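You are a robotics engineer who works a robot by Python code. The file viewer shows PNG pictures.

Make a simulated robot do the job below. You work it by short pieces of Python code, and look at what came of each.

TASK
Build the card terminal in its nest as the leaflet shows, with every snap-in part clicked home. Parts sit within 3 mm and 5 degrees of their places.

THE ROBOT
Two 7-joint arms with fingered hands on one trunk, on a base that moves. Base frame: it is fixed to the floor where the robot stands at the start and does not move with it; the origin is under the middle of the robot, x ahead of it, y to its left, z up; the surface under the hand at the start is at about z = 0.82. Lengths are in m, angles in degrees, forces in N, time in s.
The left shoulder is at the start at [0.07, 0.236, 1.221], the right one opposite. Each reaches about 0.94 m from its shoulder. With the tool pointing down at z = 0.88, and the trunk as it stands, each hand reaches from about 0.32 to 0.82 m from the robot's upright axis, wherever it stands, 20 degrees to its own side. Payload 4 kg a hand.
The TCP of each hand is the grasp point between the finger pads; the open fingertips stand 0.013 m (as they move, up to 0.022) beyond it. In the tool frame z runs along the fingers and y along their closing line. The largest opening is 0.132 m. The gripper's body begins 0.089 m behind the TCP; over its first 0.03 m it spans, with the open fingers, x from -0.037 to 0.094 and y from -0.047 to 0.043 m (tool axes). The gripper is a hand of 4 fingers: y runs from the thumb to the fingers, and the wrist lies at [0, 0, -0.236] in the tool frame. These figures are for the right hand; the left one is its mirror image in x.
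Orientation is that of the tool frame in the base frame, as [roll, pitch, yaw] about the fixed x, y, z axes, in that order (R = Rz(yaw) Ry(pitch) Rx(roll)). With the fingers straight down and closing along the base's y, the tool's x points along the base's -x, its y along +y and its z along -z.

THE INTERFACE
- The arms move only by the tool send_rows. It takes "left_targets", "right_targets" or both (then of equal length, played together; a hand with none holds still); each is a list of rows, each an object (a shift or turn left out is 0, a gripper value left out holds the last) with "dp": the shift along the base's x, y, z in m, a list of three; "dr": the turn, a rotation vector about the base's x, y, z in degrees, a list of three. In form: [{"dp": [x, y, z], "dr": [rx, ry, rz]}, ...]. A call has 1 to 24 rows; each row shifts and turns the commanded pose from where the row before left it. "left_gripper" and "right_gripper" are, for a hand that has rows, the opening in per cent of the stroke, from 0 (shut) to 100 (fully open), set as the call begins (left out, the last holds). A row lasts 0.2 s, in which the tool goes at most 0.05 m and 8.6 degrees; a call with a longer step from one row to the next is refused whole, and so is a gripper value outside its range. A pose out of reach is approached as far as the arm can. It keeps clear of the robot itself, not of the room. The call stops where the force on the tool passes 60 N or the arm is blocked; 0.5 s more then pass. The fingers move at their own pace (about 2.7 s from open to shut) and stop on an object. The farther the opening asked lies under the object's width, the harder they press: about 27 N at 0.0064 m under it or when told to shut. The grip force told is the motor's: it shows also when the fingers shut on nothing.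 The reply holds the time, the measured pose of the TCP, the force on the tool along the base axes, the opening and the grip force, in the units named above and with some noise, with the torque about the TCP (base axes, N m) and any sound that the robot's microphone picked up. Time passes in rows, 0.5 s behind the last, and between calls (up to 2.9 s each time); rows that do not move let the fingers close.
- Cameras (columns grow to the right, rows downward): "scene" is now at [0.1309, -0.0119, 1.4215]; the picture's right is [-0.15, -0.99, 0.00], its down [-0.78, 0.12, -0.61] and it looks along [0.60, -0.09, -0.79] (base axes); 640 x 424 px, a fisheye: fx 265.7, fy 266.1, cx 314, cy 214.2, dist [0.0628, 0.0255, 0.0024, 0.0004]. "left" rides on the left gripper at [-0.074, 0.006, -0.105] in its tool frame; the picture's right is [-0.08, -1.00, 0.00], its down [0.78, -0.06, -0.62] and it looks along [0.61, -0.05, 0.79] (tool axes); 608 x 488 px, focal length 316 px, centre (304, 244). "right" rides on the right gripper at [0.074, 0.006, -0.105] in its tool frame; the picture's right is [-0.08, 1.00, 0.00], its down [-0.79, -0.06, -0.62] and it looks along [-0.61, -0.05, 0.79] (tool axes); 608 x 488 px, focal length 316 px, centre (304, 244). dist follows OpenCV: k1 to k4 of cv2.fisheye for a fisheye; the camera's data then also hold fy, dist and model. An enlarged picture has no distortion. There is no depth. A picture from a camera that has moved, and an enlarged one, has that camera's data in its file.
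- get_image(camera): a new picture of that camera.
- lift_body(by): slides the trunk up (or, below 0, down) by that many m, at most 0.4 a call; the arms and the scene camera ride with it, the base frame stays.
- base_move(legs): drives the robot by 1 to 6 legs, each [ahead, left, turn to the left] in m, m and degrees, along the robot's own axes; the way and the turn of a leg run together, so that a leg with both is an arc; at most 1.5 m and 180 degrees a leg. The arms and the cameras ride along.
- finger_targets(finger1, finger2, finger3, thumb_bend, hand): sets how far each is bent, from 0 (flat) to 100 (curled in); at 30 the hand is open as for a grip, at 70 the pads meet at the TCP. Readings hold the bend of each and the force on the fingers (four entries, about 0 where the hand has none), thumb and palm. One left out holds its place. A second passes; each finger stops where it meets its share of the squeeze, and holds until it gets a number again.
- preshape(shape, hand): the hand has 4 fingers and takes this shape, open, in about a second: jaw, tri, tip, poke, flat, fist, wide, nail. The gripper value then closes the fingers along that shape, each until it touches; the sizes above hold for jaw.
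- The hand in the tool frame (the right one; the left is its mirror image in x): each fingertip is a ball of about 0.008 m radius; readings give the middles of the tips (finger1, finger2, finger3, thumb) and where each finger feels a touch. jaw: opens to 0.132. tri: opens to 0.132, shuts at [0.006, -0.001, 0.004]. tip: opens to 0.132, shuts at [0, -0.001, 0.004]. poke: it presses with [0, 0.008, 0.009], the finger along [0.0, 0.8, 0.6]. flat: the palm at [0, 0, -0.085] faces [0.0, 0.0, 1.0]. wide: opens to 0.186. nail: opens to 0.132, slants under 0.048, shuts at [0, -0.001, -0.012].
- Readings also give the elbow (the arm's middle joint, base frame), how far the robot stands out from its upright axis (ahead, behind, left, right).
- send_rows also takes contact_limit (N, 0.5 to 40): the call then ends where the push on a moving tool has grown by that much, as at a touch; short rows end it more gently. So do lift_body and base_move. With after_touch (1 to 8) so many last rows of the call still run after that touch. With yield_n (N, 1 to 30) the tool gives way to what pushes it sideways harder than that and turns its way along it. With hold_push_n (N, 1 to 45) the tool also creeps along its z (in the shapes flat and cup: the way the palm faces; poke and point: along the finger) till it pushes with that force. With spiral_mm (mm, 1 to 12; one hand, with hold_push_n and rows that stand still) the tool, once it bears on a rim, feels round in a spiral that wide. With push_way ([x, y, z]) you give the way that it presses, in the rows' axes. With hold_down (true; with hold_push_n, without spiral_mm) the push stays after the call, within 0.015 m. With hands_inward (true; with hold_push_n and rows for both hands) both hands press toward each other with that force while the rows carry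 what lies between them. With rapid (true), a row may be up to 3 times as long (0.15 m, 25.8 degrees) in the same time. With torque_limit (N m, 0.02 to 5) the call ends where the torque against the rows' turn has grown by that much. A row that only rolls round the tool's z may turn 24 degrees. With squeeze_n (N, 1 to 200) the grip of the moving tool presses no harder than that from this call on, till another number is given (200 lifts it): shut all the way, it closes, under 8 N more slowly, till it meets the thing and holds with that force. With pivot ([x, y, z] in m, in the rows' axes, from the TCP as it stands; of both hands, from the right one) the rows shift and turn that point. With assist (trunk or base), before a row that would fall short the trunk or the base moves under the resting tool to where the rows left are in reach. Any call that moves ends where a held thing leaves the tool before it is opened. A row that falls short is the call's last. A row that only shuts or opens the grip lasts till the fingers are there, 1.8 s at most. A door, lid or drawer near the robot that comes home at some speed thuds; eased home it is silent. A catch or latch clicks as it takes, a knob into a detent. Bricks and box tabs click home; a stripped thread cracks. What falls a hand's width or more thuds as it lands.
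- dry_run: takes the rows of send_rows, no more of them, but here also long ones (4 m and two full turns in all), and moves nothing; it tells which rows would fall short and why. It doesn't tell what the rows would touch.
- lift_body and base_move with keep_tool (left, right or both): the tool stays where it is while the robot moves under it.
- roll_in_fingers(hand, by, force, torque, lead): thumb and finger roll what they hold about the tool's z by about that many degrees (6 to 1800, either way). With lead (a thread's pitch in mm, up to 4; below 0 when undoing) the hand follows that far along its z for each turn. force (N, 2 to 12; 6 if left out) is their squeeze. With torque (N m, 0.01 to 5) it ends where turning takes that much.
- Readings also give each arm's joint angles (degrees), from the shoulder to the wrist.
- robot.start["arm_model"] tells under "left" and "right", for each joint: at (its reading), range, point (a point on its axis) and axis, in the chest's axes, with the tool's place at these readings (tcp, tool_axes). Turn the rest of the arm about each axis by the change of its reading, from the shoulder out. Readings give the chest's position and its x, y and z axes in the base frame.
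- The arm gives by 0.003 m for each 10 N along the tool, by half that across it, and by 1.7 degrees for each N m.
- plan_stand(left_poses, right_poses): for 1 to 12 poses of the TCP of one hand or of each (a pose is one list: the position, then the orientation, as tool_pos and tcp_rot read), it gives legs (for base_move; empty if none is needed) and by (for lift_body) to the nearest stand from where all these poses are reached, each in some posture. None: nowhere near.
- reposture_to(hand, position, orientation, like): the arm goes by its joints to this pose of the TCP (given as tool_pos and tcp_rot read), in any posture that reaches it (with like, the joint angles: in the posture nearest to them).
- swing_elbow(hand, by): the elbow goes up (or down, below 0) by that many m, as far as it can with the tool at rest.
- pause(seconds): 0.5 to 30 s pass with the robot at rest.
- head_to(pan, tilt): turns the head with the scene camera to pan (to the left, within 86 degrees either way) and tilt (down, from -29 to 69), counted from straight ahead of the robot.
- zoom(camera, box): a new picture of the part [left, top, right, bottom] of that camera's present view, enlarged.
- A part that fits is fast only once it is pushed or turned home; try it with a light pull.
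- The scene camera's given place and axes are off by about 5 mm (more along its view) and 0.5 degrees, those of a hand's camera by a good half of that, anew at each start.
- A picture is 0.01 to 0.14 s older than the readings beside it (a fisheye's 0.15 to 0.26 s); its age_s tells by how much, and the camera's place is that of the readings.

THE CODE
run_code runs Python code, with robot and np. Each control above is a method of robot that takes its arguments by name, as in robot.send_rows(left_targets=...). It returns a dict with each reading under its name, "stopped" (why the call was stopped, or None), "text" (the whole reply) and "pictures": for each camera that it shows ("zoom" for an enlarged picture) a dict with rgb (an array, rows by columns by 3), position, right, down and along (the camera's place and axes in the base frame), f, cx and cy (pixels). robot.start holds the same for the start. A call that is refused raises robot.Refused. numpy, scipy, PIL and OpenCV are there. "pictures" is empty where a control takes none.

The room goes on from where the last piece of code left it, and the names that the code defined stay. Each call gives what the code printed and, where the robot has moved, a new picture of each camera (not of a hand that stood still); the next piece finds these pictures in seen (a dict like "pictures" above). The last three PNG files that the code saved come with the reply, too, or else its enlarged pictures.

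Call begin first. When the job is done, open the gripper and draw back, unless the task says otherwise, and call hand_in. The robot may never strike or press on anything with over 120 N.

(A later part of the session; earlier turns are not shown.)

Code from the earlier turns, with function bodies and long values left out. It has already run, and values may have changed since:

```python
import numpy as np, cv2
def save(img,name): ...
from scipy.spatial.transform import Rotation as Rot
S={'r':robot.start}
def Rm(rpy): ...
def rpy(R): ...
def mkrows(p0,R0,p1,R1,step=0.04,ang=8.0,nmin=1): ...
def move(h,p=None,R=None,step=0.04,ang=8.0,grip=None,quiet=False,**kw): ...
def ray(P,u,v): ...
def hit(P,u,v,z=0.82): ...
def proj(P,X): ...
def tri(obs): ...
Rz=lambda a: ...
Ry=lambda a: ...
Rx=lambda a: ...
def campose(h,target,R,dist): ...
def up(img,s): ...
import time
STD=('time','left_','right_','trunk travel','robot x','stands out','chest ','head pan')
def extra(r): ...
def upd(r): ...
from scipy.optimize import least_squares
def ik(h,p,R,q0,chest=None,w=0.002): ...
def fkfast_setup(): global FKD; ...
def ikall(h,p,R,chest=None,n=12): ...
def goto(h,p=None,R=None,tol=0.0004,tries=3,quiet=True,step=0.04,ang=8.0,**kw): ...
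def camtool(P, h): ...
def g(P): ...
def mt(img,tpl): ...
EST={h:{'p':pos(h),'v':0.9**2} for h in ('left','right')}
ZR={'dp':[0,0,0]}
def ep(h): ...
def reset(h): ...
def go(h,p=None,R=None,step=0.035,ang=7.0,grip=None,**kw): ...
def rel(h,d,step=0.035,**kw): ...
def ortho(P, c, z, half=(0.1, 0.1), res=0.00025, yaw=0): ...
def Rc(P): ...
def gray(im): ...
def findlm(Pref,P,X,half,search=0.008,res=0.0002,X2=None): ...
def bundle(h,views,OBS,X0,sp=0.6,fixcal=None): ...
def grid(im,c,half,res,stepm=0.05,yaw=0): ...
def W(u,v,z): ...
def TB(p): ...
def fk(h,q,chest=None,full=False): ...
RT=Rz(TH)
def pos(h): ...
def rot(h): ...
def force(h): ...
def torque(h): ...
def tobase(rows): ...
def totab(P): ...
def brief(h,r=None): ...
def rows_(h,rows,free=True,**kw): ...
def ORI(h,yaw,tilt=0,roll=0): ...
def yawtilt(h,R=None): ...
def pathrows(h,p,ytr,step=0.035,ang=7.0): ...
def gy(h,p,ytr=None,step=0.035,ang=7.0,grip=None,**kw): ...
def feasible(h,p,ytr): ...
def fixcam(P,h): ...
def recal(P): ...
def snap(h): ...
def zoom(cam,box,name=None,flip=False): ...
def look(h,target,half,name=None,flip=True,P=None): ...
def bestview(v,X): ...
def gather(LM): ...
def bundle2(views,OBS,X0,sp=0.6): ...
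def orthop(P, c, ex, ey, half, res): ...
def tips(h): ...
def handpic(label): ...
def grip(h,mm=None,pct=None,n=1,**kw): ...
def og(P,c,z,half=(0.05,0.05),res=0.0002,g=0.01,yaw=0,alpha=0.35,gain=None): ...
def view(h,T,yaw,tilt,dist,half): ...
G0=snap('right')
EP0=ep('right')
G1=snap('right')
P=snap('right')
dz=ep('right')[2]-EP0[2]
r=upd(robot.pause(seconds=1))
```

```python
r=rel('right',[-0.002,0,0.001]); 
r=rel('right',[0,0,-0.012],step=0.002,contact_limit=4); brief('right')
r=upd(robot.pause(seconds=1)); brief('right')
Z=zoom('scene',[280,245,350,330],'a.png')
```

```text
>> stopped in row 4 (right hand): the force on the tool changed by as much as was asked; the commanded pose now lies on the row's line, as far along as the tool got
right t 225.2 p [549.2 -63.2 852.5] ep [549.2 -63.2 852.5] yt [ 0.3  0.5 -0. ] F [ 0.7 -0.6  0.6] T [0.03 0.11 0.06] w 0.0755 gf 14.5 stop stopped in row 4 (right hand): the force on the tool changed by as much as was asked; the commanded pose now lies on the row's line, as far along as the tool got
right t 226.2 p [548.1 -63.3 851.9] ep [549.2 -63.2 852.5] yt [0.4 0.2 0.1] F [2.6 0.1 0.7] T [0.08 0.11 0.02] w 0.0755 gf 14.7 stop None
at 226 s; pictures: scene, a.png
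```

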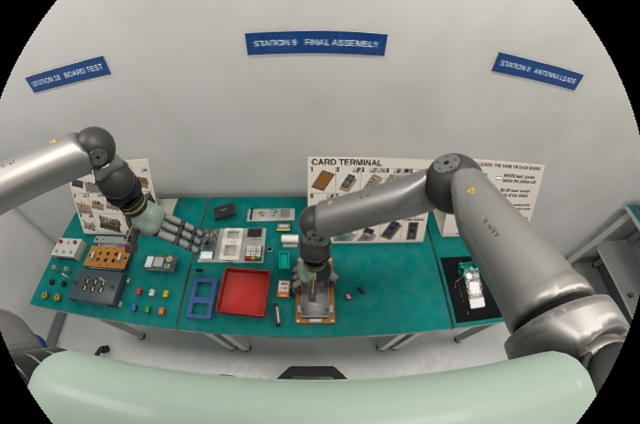

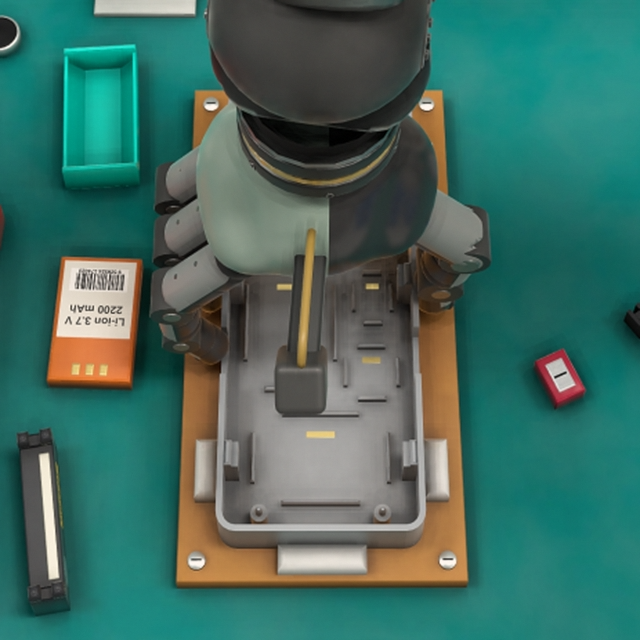

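```python
def rows_(h,rows,free=True,**kw):
    for k in ('push_way','pivot'):
        if k in kw: kw[k]=(RT@np.array(kw[k],float)).tolist()
    r=upd(robot.send_rows(**{h+'_targets':tobase(rows)},**kw))
    d=np.sum([x.get('dp',[0,0,0]) for x in rows],0); E=EST[h]; z=pos(h)
    special=any(k in kw for k in ('yield_n','spiral_mm','pivot'))
    if 'hold_push_n' in kw and not special and not r['stopped'] and np.linalg.norm(d)<1e-9:
        a=RT.T@np.array(kw['push_way']) if 'push_way' in kw else rot(h)[:,2]; a=a/np.linalg.norm(a)
        E['p']=E['p']+a*((z-E['p'])@a); E['v']=max(E['v'],0.6**2)
    elif r['stopped'] and "row's line" in r['stopped'] and not special and np.linalg.norm(d)>0 and 'after_touch' not in kw:
        a=d/np.linalg.norm(d); E['p']=E['p']+a*((z-E['p'])@a); E['v']=max(E['v'],0.6**2)
    elif r['stopped'] or special or 'hold_push_n' in kw or 'short' in r['text'] or np.linalg.norm(E['p']+d-z)>0.006:
        E['p']=z; E['v']=0.9**2
    else:
        E['p']=E['p']+d
        n=np.linalg.norm(d)*1000; a=np.sum([np.linalg.norm(x.get('dr',[0,0,0])) for x in rows])
        if (n>1.5 or a>1) and free:
            E['v']+=0.1**2+(0.003*n)**2+(0.005*a)**2
            k=E['v']/(E['v']+0.9**2); E['p']=E['p']+k*(z-E['p']); E['v']*=(1-k)
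    return r
def extra(r):
    L=[l.replace("the force on the tool changed by as much as was asked; the commanded pose now lies on the row's line, as far along as the tool got",'TOUCH') for l in r['text'].split('\n') if not l.startswith(STD) and 'joints allow' not in l]
    if L: print('   >>',' | '.join(L))
def brief(h,r=None):
    r=S['r']
    print(h,'t',r['time'],'p',(pos(h)*1000).round(1),'ep',(ep(h)*1000).round(1),'yt',np.round(yawtilt(h),1),'F',force(h).round(1),'T',torque(h).round(2),'w',r[h+'_grip_width'],'gf',r[h+'_gripper_force'],'STOP' if r['stopped'] else '')
r=rows_('right',[ZR]*8,hold_push_n=8); brief('right')
r=rows_('right',[ZR]*4,hold_push_n=2); brief('right')
r=grip('right',100,n=4); brief('right')
r=rel('right',[0,0,0.05],step=0.015)
upd(robot.preshape(shape='wide',hand='right'))
NC=np.array([0.5452,-0.0663,0.84])
SH=[view('right',NC,90,30,0.26,0.11)]
save(og(SH[0][0],NC,0.856,(0.11,0.055),0.00022),'a.png')
```

```text
right t 228.2 p [549.  -63.7 851.2] ep [549.2 -63.2 851.2] yt [0.5 0.2 0.3] F [-0.6 -0.3  8.4] T [0.16 0.11 0.13] w 0.0754 gf 15.2 
right t 229.2 p [548.5 -64.6 851.5] ep [549.2 -63.2 851.5] yt [0.4 0.3 0.1] F [ 1.3 -0.5  1.3] T [0.11 0.09 0.05] w 0.0755 gf 15.2 
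right t 231.4 p [548.7 -64.1 851.1] ep [549.2 -63.2 851.5] yt [ 0.3  0.  -0. ] F [ 0.2 -0.1 -0.3] T [-0.01  0.03  0.03] w 0.0968 gf 0.1
at 237 s; pictures: scene, right, a.png
```

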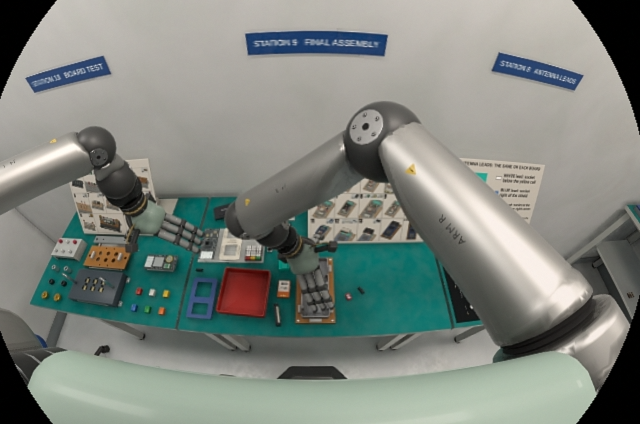

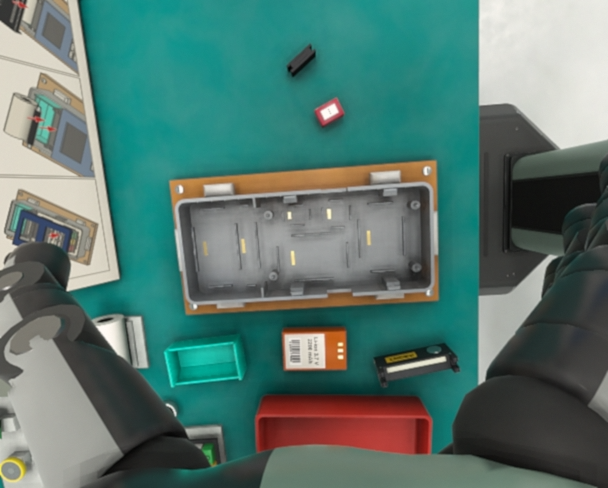

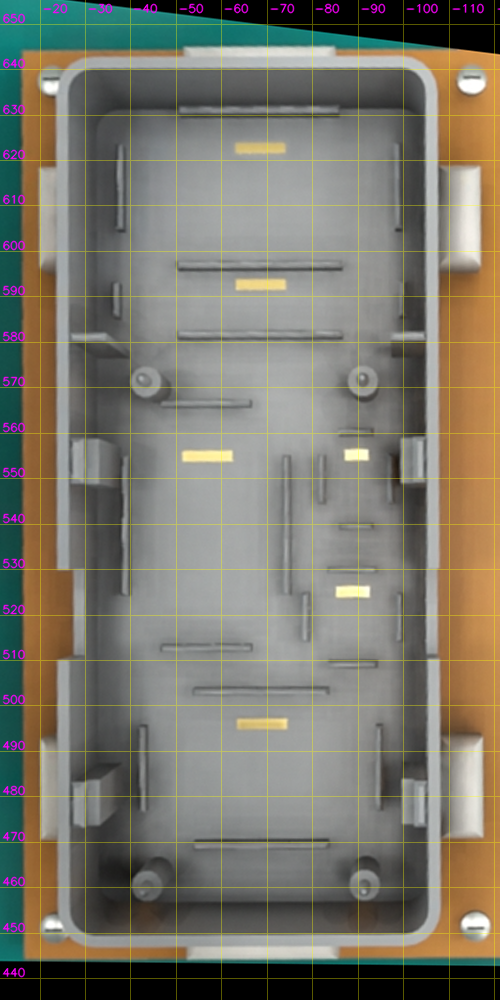

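```python
def view2(h,T,yaw,tilt,dist,tgts,half):
    R=ORI(h,yaw,tilt); p=campose(h,T,R,dist); ok,t=feasible(h,p,[yaw,tilt])
    if not ok: print(yaw,tilt,t[:140]); return None
    gy(h,p,[yaw,tilt]); P=snap(h); return [look(h,t,half,P=P)[0] for t in tgts]+[P]
tg=[[0.48,-0.066,0.835],[0.545,-0.066,0.835],[0.61,-0.066,0.835]]
SH=[]
for yaw,tilt,dist in [(90,30,0.26),(90,0,0.27),(170,15,0.28),(45,15,0.27),(0,25,0.28),(0,0,0.28),(-70,10,0.28)]:
    v=view2('right',NC,yaw,tilt,dist,tg,0.06)
    if v: SH.append(v)
def mosaic(v,c,z,half,res,**kw):
    acc=og(v[-1],c,z,half,res,**kw)
    nx,ny=acc.shape[:2]
    a,b=np.meshgrid((nx/2-np.arange(nx))*res,(ny/2-np.arange(ny))*res,indexing='ij'); X=np.stack([c[0]+a,c[1]+b,np.full_like(a,z)],-1)
    for Z in v[:-1]:
        uv=proj(Z,X); m=(uv[...,0]>3)&(uv[...,0]<604)&(uv[...,1]>3)&(uv[...,1]<484); acc[m]=og(Z,c,z,half,res,**kw)[m]
    return acc
save(np.hstack([mosaic(v,NC,0.832,(0.11,0.055),0.00025) for v in (SH[0],SH[1],SH[4])]),'a.png')
save(SH[1][1]['rgb'][::-1,::-1],'b.png')
```

```text
at 253 s; pictures: scene, right, a.png, b.png
```

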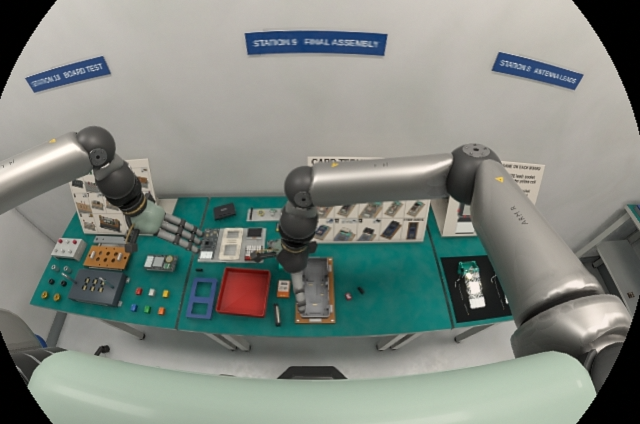

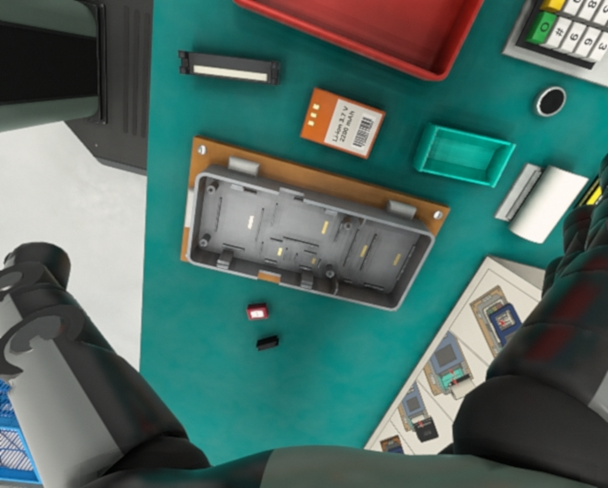

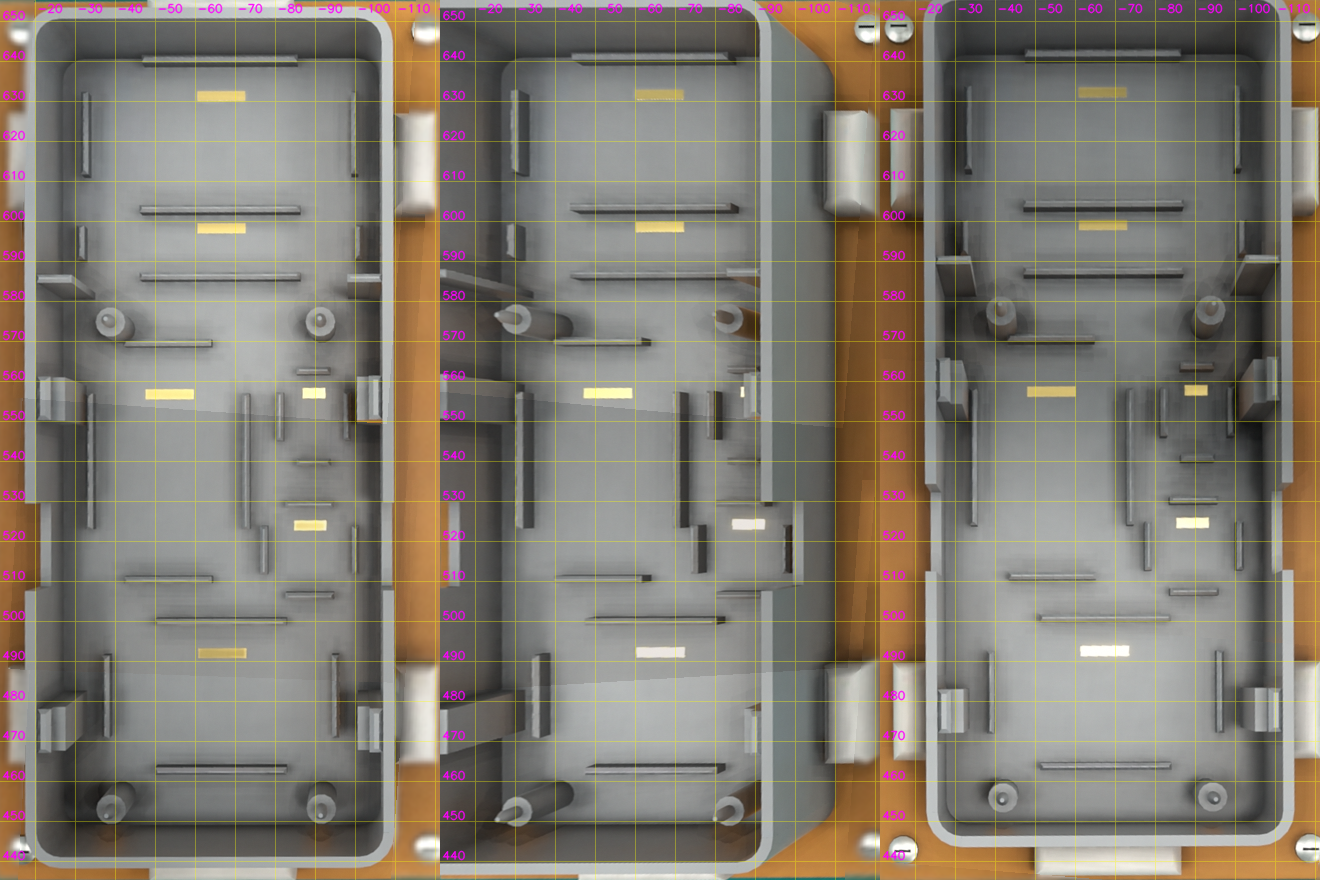

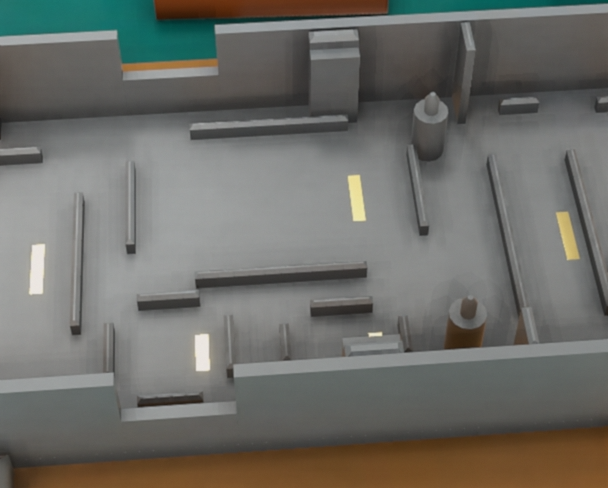

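```python
def pick(v,X):
    best=None
    for Z in v:
        uv=proj(Z,X); m=min(uv[0],607-uv[0],uv[1],487-uv[1])
        if m>20 and (best is None or Z['f']*1000+m>best[0]): best=(Z['f']*1000+m,Z)
    return best[1] if best else None
def padcenter(Z,X,size,res=0.0001):
    im=ortho(Z,X,X[2],(0.004,size/2+0.003),res).astype(np.float32)
    f=np.linalg.norm(im-np.median(im.reshape(-1,3),0),axis=2)
    t=np.zeros((45,int(size/res)+20),np.float32); t[10:-10,10:-10]=1; t=cv2.GaussianBlur(t,(0,0),1.5)
    x,y,s=mt(f,t); Y=np.array([X[0]+(im.shape[0]/2-(y+(t.shape[0]-1)/2))*res,X[1]+(im.shape[1]/2-(x+(t.shape[1]-1)/2))*res,X[2]])
    return proj(Z,Y),s
PADS=np.array([[631.3,-66.5,832],[598.3,-66.5,832],[557,-53.5,832],[557,-89.5,832],[524,-88.7,832],[492,-66.5,832]])/1000; PS=[.012,.012,.012,.0058,.008,.012]
def shiftview(v,d,dr=None):
    for Q in v:
        Q['ep']=Q['ep']+d
        if dr is not None: Q['R0']=Rot.from_rotvec(dr,degrees=True).as_matrix()@Q['R0']
        recal(Q)
def bundle3(views,obs,X0,fixX=None,sp=0.6,spx=0.6):
    n=len(views); m=len(X0)
    def f(x):
        X=x[:3*m].reshape(m,3); E=x[3*m:].reshape(n,6); out=[]
        for i,j,Q,uv in obs:
            R=Rot.from_rotvec(E[i,3:],degrees=True).as_matrix()@np.stack([Q['right'],Q['down'],Q['along']],1); d=R.T@(X[j]/1000-Q['position']-E[i,:3]/1000)
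            out+=list((np.array([Q['cx'],Q['cy']])+Q['f']*d[:2]/d[2]-uv)/spx)
        pr=[] if fixX is None else ((X-np.array(X0)*1000)*np.array(fixX)[:,None]/0.05).ravel()
        return np.r_[out,E[:,:3].ravel()/sp,E[:,3:].ravel()/0.06,pr]
    s=least_squares(f,np.r_[np.array(X0).ravel()*1000,np.zeros(6*n)],loss='soft_l1',f_scale=2)
    return s.x[:3*m].reshape(m,3)/1000,s.x[3*m:].reshape(n,6),f(s.x)[:2*len(obs)].reshape(-1,2)*spx
obs=[]
for i,v in enumerate(SH):
    for j,X in enumerate(PADS):
        Z=pick(v,X); uv,s=padcenter(Z,X,PS[j])
        if s>0.85: obs.append((i,j,Z,uv))
X,E,res=bundle3(SH,obs,PADS); print(len(obs),np.abs(res).max()); print((X*1000).round(2)); print(E.round(2))
for v,e in zip(SH,E): shiftview(v,e[:3]/1000,e[3:])
PADS=X
def zsweep(views,c,half,zs,res=0.0002):
    out=[]
    for z in zs:
        G=[]
        for v in views:
            Z=pick(v,np.array([c[0],c[1],z])) if isinstance(v,(list,tuple)) else v
            g_=cv2.GaussianBlur(gray(ortho(Z,c,z,half,res)),(0,0),1.0); m=np.hypot(cv2.Sobel(g_,-1,1,0),cv2.Sobel(g_,-1,0,1))**0.7; m-=m.mean(); G.append(m/np.linalg.norm(m))
        G=np.array(G); s=G.sum(0); n=len(G); out.append(((s**2).sum()-n)/(n*(n-1)))
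    out=np.array(out); return round(zs[out.argmax()]*1000,2),round(float(out.max()),2)
zs=np.arange(0.826,0.865,0.00025)
for name,c,half in [('rim corner',(0.640,-0.105),(0.005,0.005)),('rim corner2',(0.450,-0.027),(0.005,0.005)),('notch top',(0.531,-0.025),(0.003,0.003)),('post',(0.573,-0.042),(0.0045,0.0045)),('post',(0.457,-0.042),(0.0045,0.0045)),('ledge',(0.555,-0.029),(0.006,0.003)),('screw',(0.442,-0.118),(0.005,0.005))]:
    print(name,zsweep(SH,c,half,zs))
```

```text
35 0.3594663707653858
[[631.54 -66.48 832.8 ]
 [598.45 -66.65 832.9 ]
 [557.11 -53.76 833.02]
 [557.34 -89.75 832.93]
 [524.39 -88.88 833.04]
 [492.54 -67.01 833.15]]
[[ 0.31 -0.05  0.38  0.   -0.02  0.03]
 [ 0.1  -0.1   0.29  0.01 -0.01 -0.  ]
 [ 0.34  0.69 -0.17  0.03 -0.02 -0.02]
 [ 0.44 -0.19  0.17 -0.   -0.02 -0.02]
 [ 0.03  0.22 -0.34  0.01  0.01 -0.01]
 [-0.36  0.28 -0.36  0.    0.02  0.  ]
 [-1.14 -0.97  0.03 -0.03  0.04 -0.01]]
rim corner (np.float64(856.0), 0.64)
rim corner2 (np.float64(856.25), 0.42)
notch top (np.float64(856.0), 0.78)
post (np.float64(845.0), 0.58)
post (np.float64(845.25), 0.51)
ledge (np.float64(856.0), 0.76)
screw (np.float64(830.0), 0.53)
at 253 s; pictures: none, as the robot has not moved
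```

```python
def vg(P,c,ax,half=(0.04,0.02),res=0.0001,g=0.005,alpha=0.3,gain=None):
    # upright plane through c along ax (2d unit vector, to the right); grid: distance along ax, z
    ex=np.array([ax[0],ax[1],0.]); im=orthop(P,c,ex,[0,0,-1],half,res).copy()
    if gain: im=(255*(im/255.)**gain).astype(np.uint8)
    H,W=im.shape[:2]; ov=im.copy(); txt=[]; s0=np.array(c)@ex
    for z in np.arange(np.ceil((c[2]-half[1])/g),np.floor((c[2]+half[1])/g)+1)*g:
        v=int(round(H/2-(z-c[2])/res)); cv2.line(ov,(0,v),(W,v),(255,255,0),1); txt.append(('%d'%round(z*1000),(2,v-2)))
    for s in np.arange(np.ceil((s0-half[0])/g),np.floor((s0+half[0])/g)+1)*g:
        u=int(round(W/2+(s-s0)/res)); cv2.line(ov,(u,0),(u,H),(255,255,0),1); txt.append(('%d'%round(abs(s)*1000),(u+2,12)))
    im=cv2.addWeighted(ov,alpha,im,1-alpha,0)
    for t,p in txt: cv2.putText(im,t,p,0,0.38,(255,0,255),1,cv2.LINE_AA)
    return im
save(np.vstack([vg(SH[1][1],[0.545,y,0.845],(1,0),(0.05,0.018)) for y in (-0.0265,-0.0345,-0.042)]),'a.png')
save(np.vstack([np.hstack([mosaic(SH[k],[cu,-0.0663],0.833,(0.052,0.043),0.00014,g=0.005,alpha=0.2) for cu in (0.596,0.498)]) for k in (0,)]),'b.png')
save(np.vstack([np.hstack([mosaic(SH[k],[cu,-0.0663],0.856,(0.052,0.045),0.00014,g=0.005,alpha=0.2) for cu in (0.596,0.496)]) for k in (0,)]),'c.png')
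```

```text
at 253 s; pictures: a.png, b.png, c.png
```

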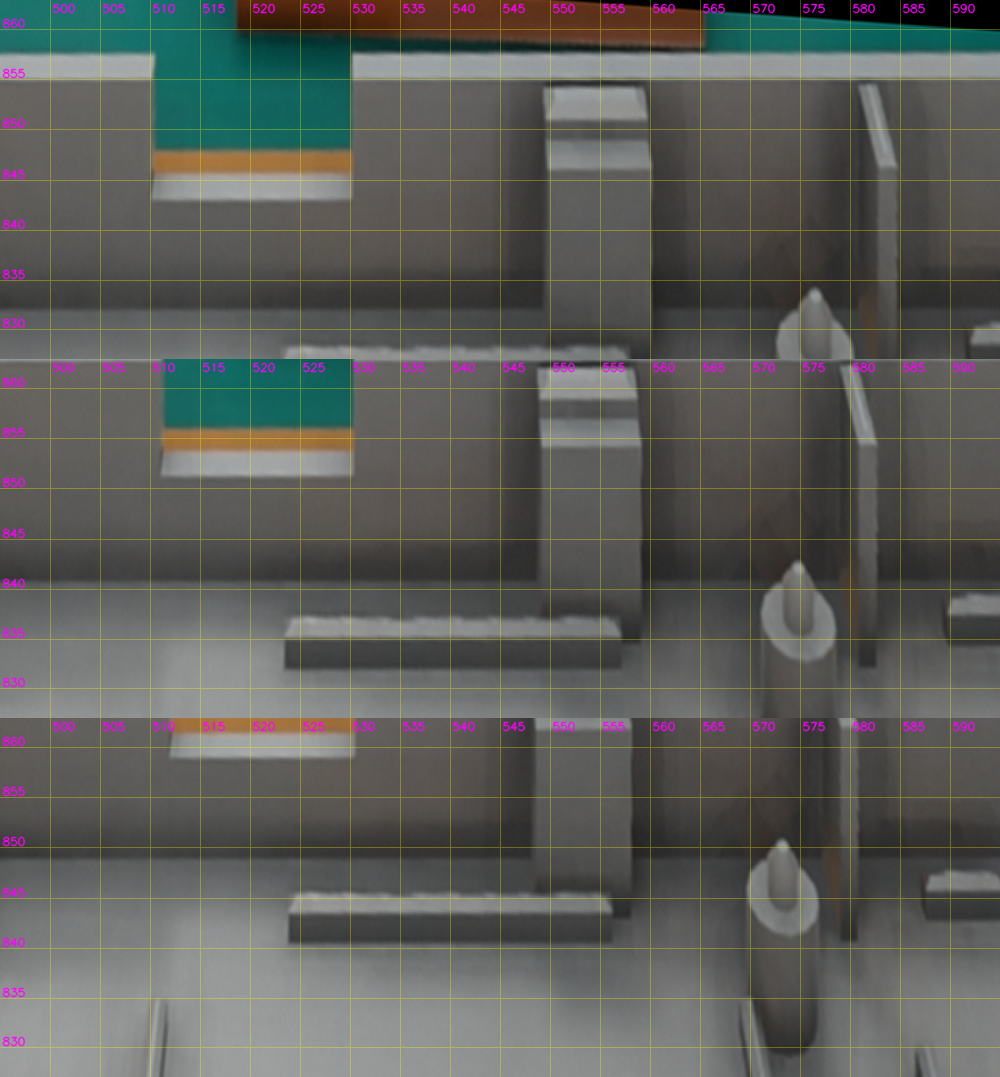

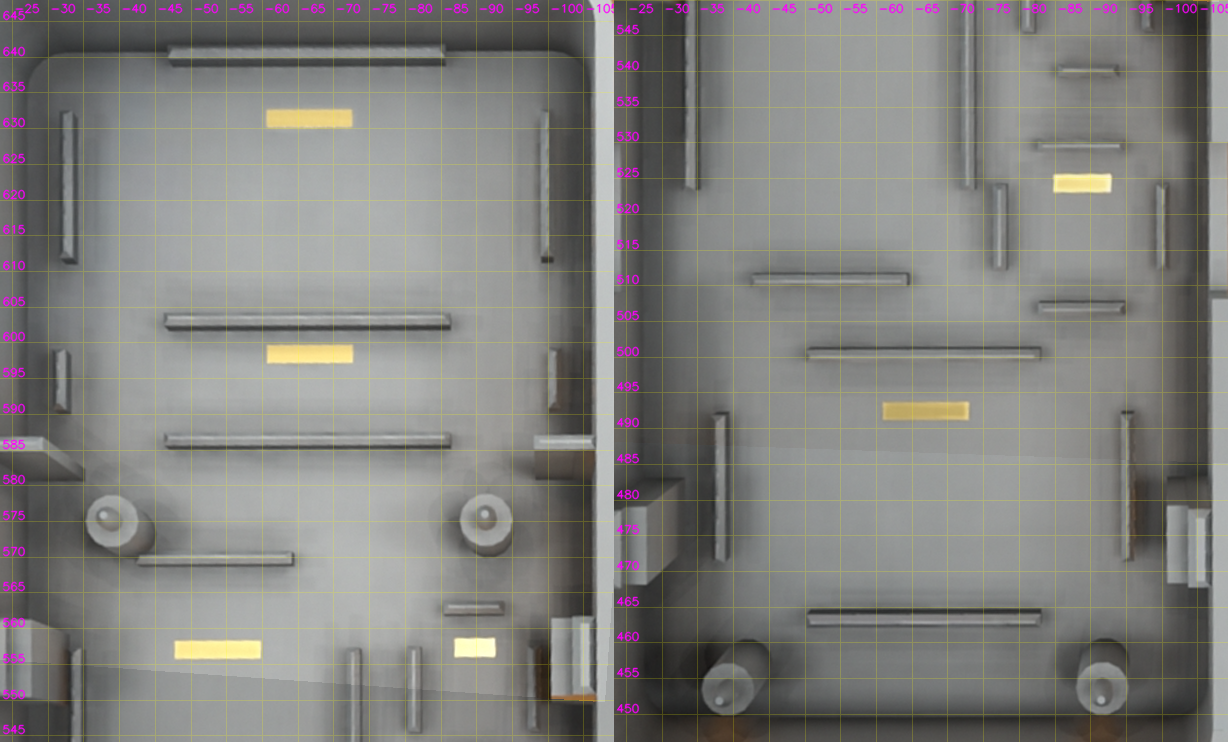

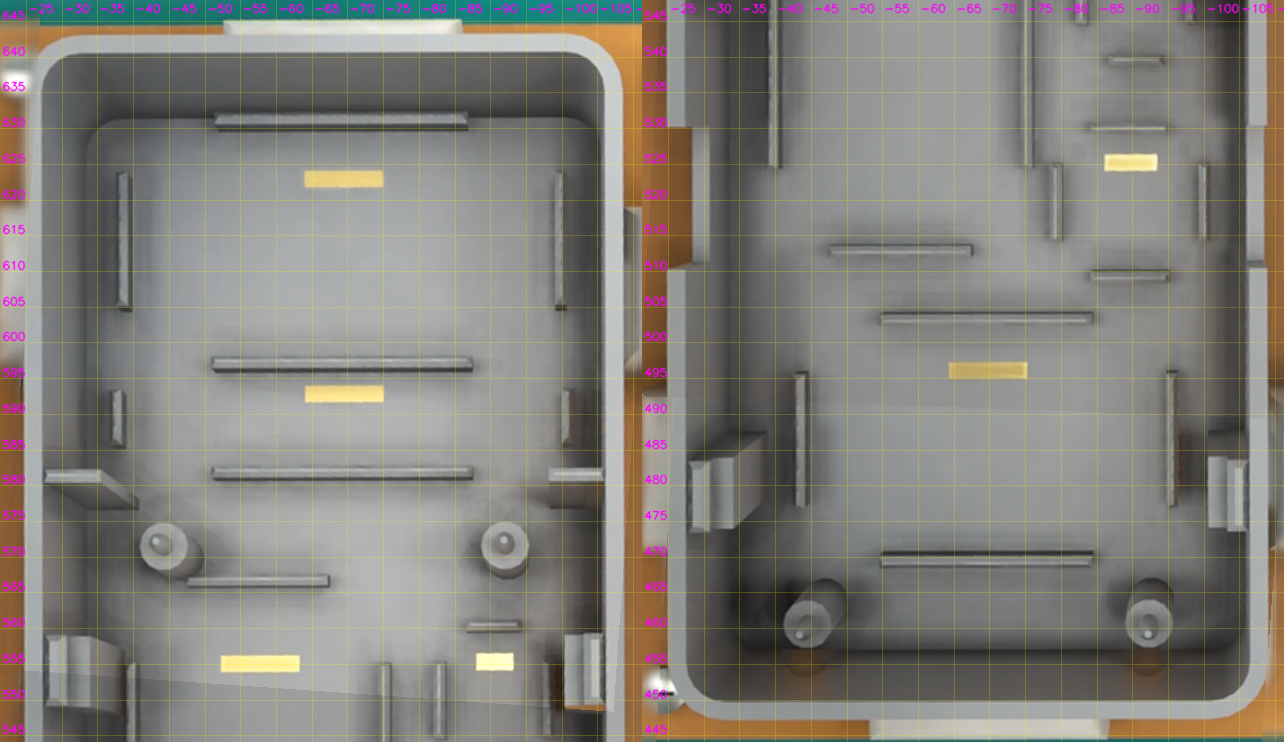

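```python
PT={'bat':[0.542,0.033,0.826],'prn':[0.468,0.052,0.832],'tray':[0.638,0.040,0.83],'sw':[0.525,-0.163,0.825],'sc1':[0.545,-0.204,0.825],'spk':[0.684,0.090,0.825],'rdr':[0.782,0.050,0.825]}
V={k:[] for k in PT}
def multi(h,T,yaw,tilt,dist,keys,half=0.045):
    v=view2(h,T,yaw,tilt,dist,[PT[k] for k in keys],half)
    if v:
        for k,Z in zip(keys,v): V[k].append(Z)
    return v
A=multi('right',[0.55,0.04,0.825],-60,0,0.27,['bat','prn','tray'])
A=multi('right',[0.55,0.04,0.825],0,25,0.27,['bat','prn','tray'])
A=multi('right',[0.55,0.04,0.825],90,-8,0.30,['bat','prn','tray'])
A=multi('right',[0.535,-0.183,0.825],90,0,0.25,['sw','sc1'],0.03)
A=multi('right',[0.535,-0.183,0.825],15,-10,0.25,['sw','sc1'],0.03)
A=multi('right',[0.535,-0.183,0.825],0,30,0.21,['sw','sc1'],0.03)
def sheet(ims,n,s=1.0):
    ims=[cv2.resize(np.ascontiguousarray(i),None,fx=s,fy=s,interpolation=cv2.INTER_AREA) for i in ims]
    while len(ims)%n: ims.append(ims[0]*0)
    return np.vstack([np.hstack(ims[i:i+n]) for i in range(0,len(ims),n)])
fl=lambda Z,g=1.0:(255*(Z['rgb'][::-1,::-1]/255.)**g).astype(np.uint8)
save(sheet([fl(Z,0.7) for k in ('prn','tray') for Z in V[k]],3,0.7),'a.png')
save(sheet([fl(Z,0.6) for k in ('sw','sc1') for Z in V[k]],3,0.7),'b.png')
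```

```text
at 268 s; pictures: scene, right, a.png, b.png
```

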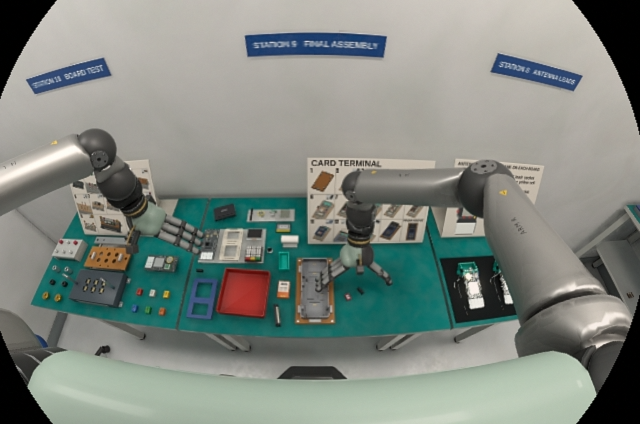

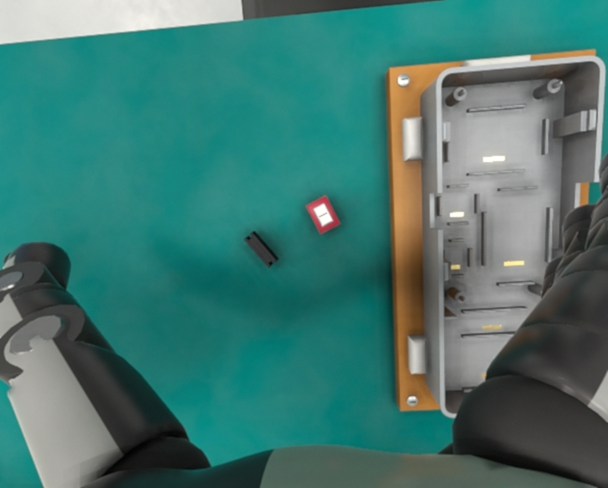

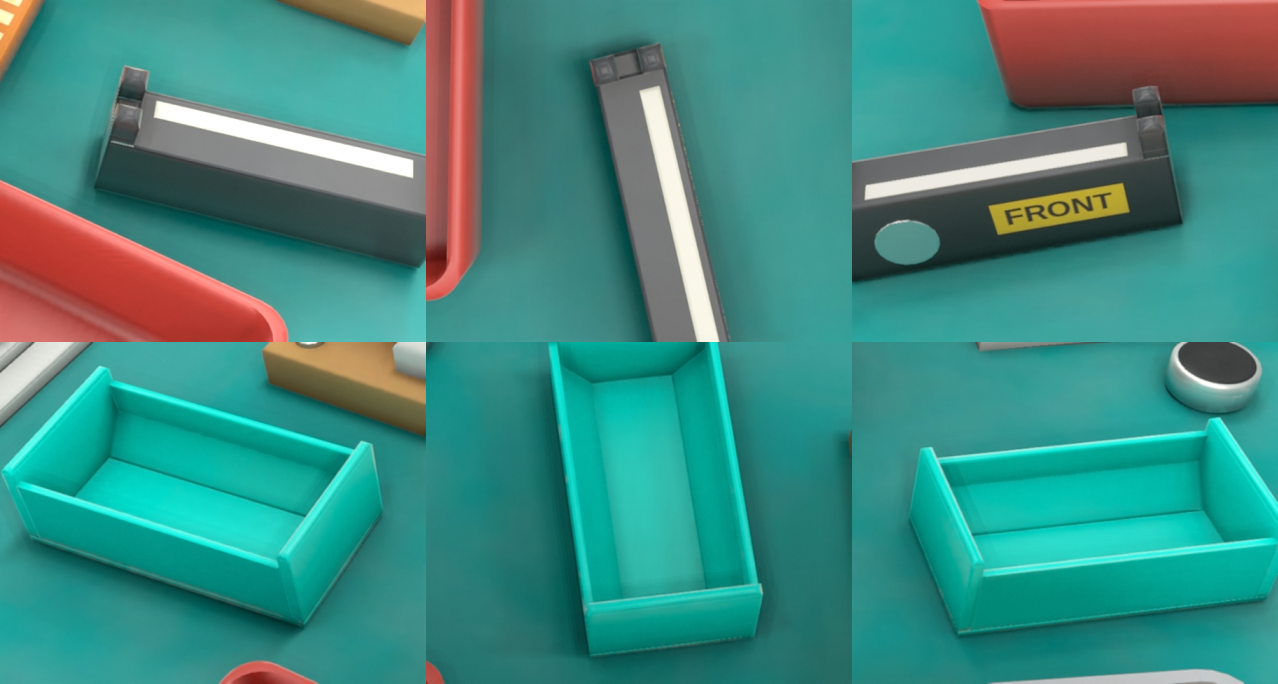

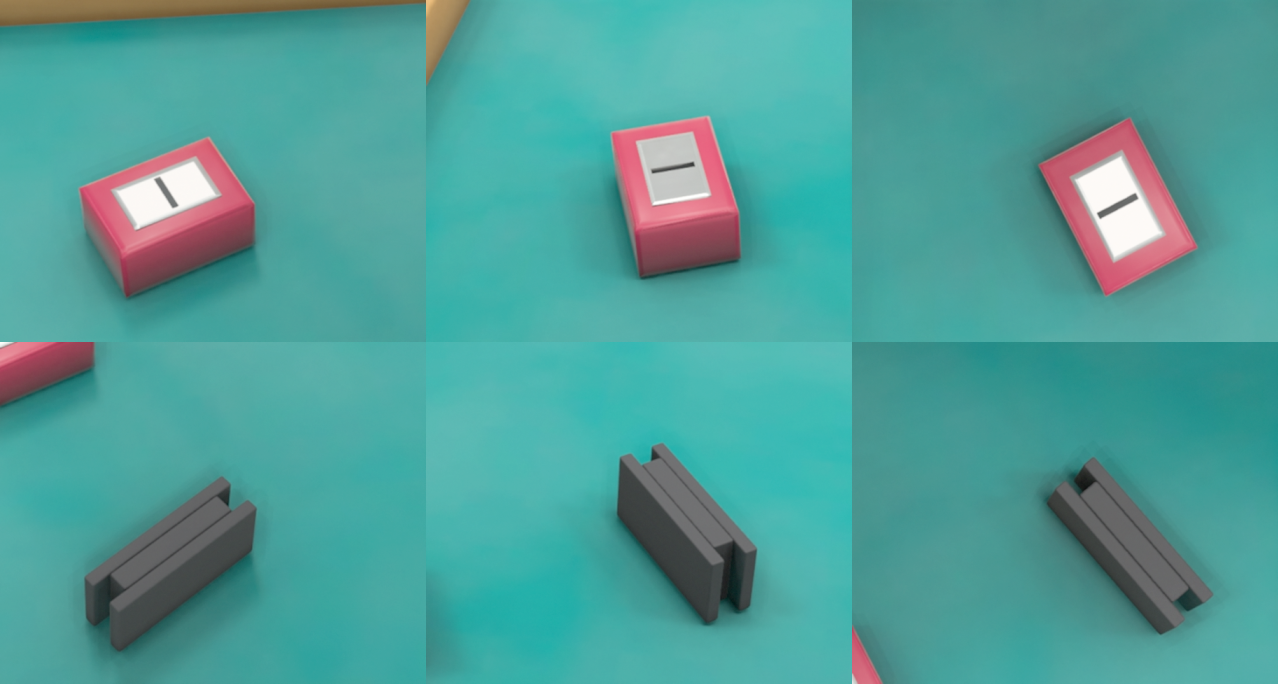

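```python
from scipy.optimize import minimize
from scipy.ndimage import map_coordinates
def boxedges(b,cam,which='all'):
    # b: dict u,v,z (top), yaw, L (along yaw), Wd, H, optional pitch/roll ; mm
    R=Rz(b['yaw'])@Ry(b.get('pitch',0))@Rx(b.get('roll',0)); c=np.array([b['u'],b['v'],b['z']])/1000; h=np.array([b['L'],b['W'],b['H']])/2000; cc=c-R[:,2]*h[2]
    lc=R.T@(cam-cc); out=[]; k=1-2*b.get('trim',0.08)
    for a in range(3):
        i,j=[x for x in range(3) if x!=a]
        for si in (-1,1):
            for sj in (-1,1):
                if not (si*lc[i]>h[i] or sj*lc[j]>h[j]): continue
                top=(a!=2 and sj==1)
                if which=='top' and not top: continue
                if which=='sil' and (si*lc[i]>h[i] and sj*lc[j]>h[j]): continue
                p=np.zeros(3); p[i]=si*h[i]; p[j]=sj*h[j]; q=p.copy(); p[a]=-h[a]*k; q[a]=h[a]*k
                out.append((cc+R@p,cc+R@q))
    return out
def ringedges(b,cam,which='all',n=24):
    c=np.array([b['u'],b['v'],b['z']])/1000; r=b['L']/2000; t=np.linspace(0,2*np.pi,n+1); R=Ry(b.get('pitch',0))@Rx(b.get('roll',0))
    P=c+r*np.stack([np.cos(t),np.sin(t),0*t],1)@R.T; out=[(P[i],P[i+1]) for i in range(n)]
    if which!='top':
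        Q=P-R[:,2]*b['H']/1000; out+=[(Q[i],Q[i+1]) for i in range(n) if (P[i]+P[i+1]-2*c)@(cam-c)/(2*r)>r]
    return out
def grads(Z,s):
    key='_g%.1f'%s
    if key not in Z:
        im=cv2.GaussianBlur(255*(np.ascontiguousarray(Z['rgb']).astype(np.float32)/255)**0.7,(0,0),s)
        Z[key]=(cv2.Sobel(im,-1,1,0)*s,cv2.Sobel(im,-1,0,1)*s)
    return Z[key]
def escore(Z,segs,s,ds=0.0007):
    gx,gy_=grads(Z,s); pts=[];ns=[]
    A=np.array([a for a,b in segs]); B=np.array([b for a,b in segs]); a2=proj(Z,A); b2=proj(Z,B)
    for a,b,p,q in zip(A,B,a2,b2):
        n=24 if len(segs)<16 else 4; t=(np.arange(n)+.5)[:,None]/n; pts.append(p+(q-p)*t); d=(q-p); L=np.linalg.norm(d)+1e-9; ns.append(np.tile([-d[1]/L,d[0]/L,np.linalg.norm(b-a)**0.5],(n,1)))
    pts=np.vstack(pts); ns=np.vstack(ns); co=[pts[:,1],pts[:,0]]; m=0
    for ch in range(3):
        m=m+(map_coordinates(gx[...,ch],co,order=1)*ns[:,0]+map_coordinates(gy_[...,ch],co,order=1)*ns[:,1])**2
    return (m**0.3*ns[:,2]).sum()/ns[:,2].sum()
def fit(views,b,free,which='all',fn=boxedges,scales=(8,4,2,1.2)):
    b=dict(b)
    for s in scales:
        def f(x):
            bb=dict(b); bb.update(zip(free,x)); return -sum(escore(Z,fn(bb,Z['position'],which),s) for Z in views)
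        x0=np.array([b.get(k,0) for k in free],float); st=s*0.12
        r=minimize(f,x0,method='Nelder-Mead',options=dict(initial_simplex=np.vstack([x0,x0+np.diag([st*(2 if k in('yaw','pitch','roll') else 1) for k in free])]),xatol=0.01,fatol=1e-3,maxfev=900))
        b.update(zip(free,r.x))
    b['score']=-r.fun/len(views)
    return b
def pb(b): return {k:round(float(v),2) for k,v in b.items()}
def draw(Z,b,which='all',fn=boxedges,g=0.7,im=None,col=(255,255,0),flip=True):
    im=(255*(Z['rgb']/255.)**g).astype(np.uint8).copy() if im is None else im
    bb=dict(b); bb['trim']=0
    for p,q in fn(bb,Z['position'],which):
        p,q=proj(Z,p),proj(Z,q); cv2.line(im,tuple((p*16).astype(int).tolist()),tuple((q*16).astype(int).tolist()),col,1,cv2.LINE_AA,4)
    return im[::-1,::-1] if flip else im
save(sheet([og(V['bat'][1],PT['bat'],0.8313,(0.035,0.035),0.00016),og(V['prn'][1],PT['prn'],0.84,(0.035,0.035),0.00016,gain=.7),og(V['tray'][1],PT['tray'],0.84,(0.035,0.035),0.00016),og(V['sw'][2],PT['sw'],0.83,(0.0175,0.0175),0.00008,g=0.005),og(V['sc1'][2],PT['sc1'],0.832,(0.0175,0.0175),0.00008,g=0.005,gain=.6)],3),'a.png')
```

```text
at 268 s; pictures: a.png
```

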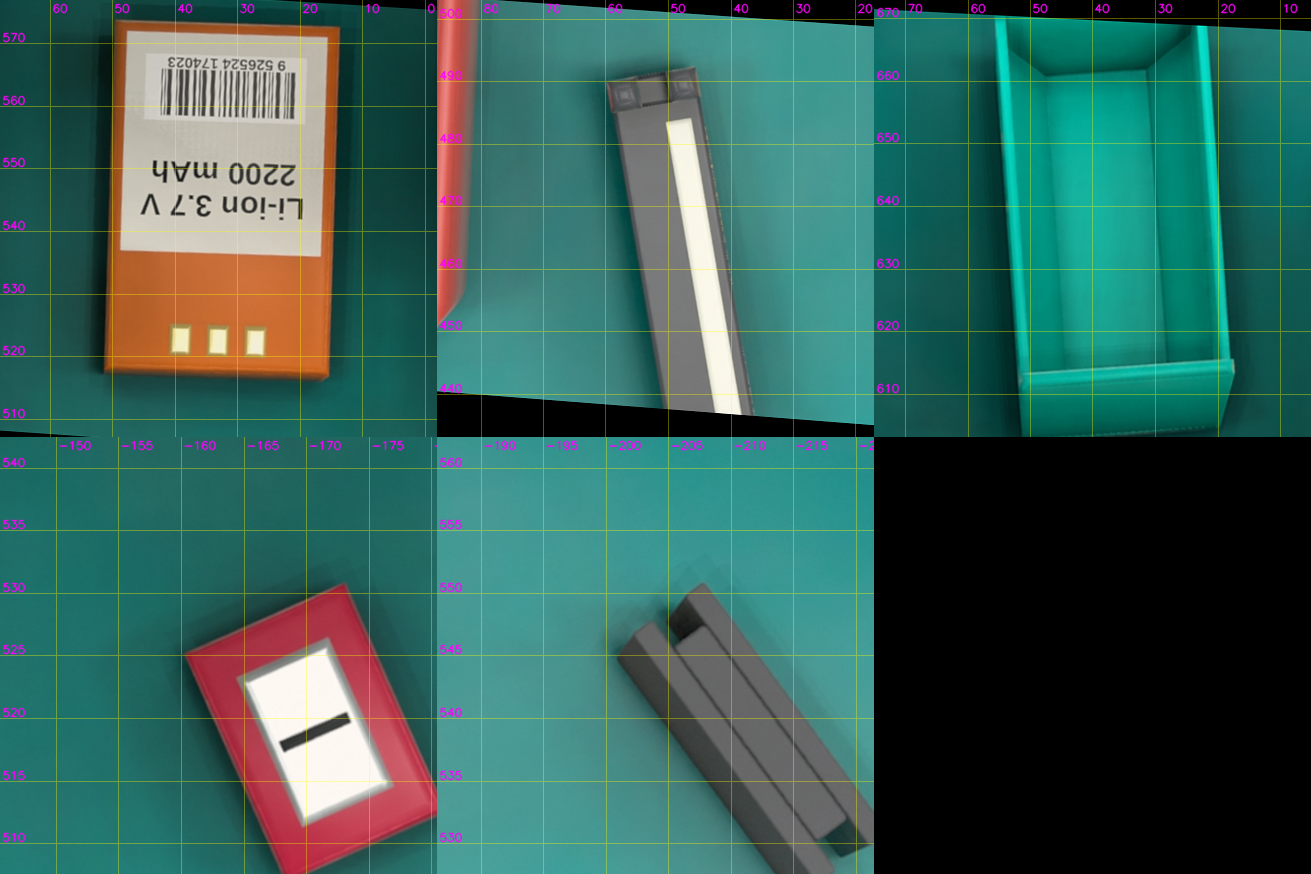

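```python
B={'bat':dict(u=545,v=33,z=831.3,yaw=-1.8,L=56,W=36,H=11),
'prn':dict(u=456,v=47.5,z=840,yaw=9.5,L=66,W=14,H=20),
'tray':dict(u=644,v=37,z=839,yaw=4,L=64,W=34,H=18),
'sw':dict(u=519,v=-170.7,z=829,yaw=24,L=20,W=14,H=9),
'sc1':dict(u=539,v=-212.3,z=832,yaw=37,L=25,W=7,H=12)}
def fit2(views,b,free,which='all',fn=boxedges,scales=(8,4,2,1.2),it=2):
    # shared size, then each view gets its own small shift
    b=fit(views,b,free,which,fn,scales[:2]); vs=[dict(Z) for Z in views]
    for k in range(it):
        D=[]
        for Z in vs:
            c=fit([Z],b,['u','v'],which,fn,scales[1:]); D.append([c['u']-b['u'],c['v']-b['v'],0])
        D=np.array(D)/1000; D-=D.mean(0)
        for Z,d in zip(vs,D): Z['position']=Z['position']-d
        b=fit(vs,b,free,which,fn,scales[2:])
    return b,vs
ims=[]; t0=time.time()
for k in B:
    B[k],vs=fit2(V[k],B[k],['u','v','z','yaw','L','W','H']); print(k,pb(B[k]),[((a['position']-b['position'])*1000).round(1)[:2].tolist() for a,b in zip(vs,V[k])]); ims+=[draw(Z,B[k]) for Z in vs]
print(time.time()-t0)
save(sheet(ims,3,0.55),'a.png')
```

```text
bat {'u': 544.91, 'v': 32.4, 'z': 829.63, 'yaw': -1.91, 'L': 56.21, 'W': 36.08, 'H': 9.97, 'score': 24.95} [[0.6, 0.1], [-0.9, 0.0], [0.3, -0.1]]
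prn {'u': 457.88, 'v': 48.27, 'z': 839.55, 'yaw': 9.56, 'L': 65.92, 'W': 12.15, 'H': 21.69, 'score': 19.14} [[0.8, 0.0], [-1.4, -0.0], [0.6, 0.0]]
tray {'u': 645.3, 'v': 36.51, 'z': 836.02, 'yaw': 3.9, 'L': 64.83, 'W': 34.31, 'H': 15.66, 'score': 19.39} [[-0.7, -0.1], [0.6, -0.1], [0.1, 0.1]]
sw {'u': 518.86, 'v': -170.44, 'z': 828.73, 'yaw': 23.89, 'L': 20.18, 'W': 14.0, 'H': 6.6, 'score': 21.43} [[0.1, 0.1], [-0.0, -0.3], [-0.1, 0.2]]
sc1 {'u': 538.91, 'v': -212.66, 'z': 831.2, 'yaw': 36.65, 'L': 24.81, 'W': 7.09, 'H': 10.95, 'score': 15.51} [[0.0, -0.0], [0.0, 0.1], [-0.0, -0.1]]
22.28144907951355
at 268 s; pictures: a.png
```

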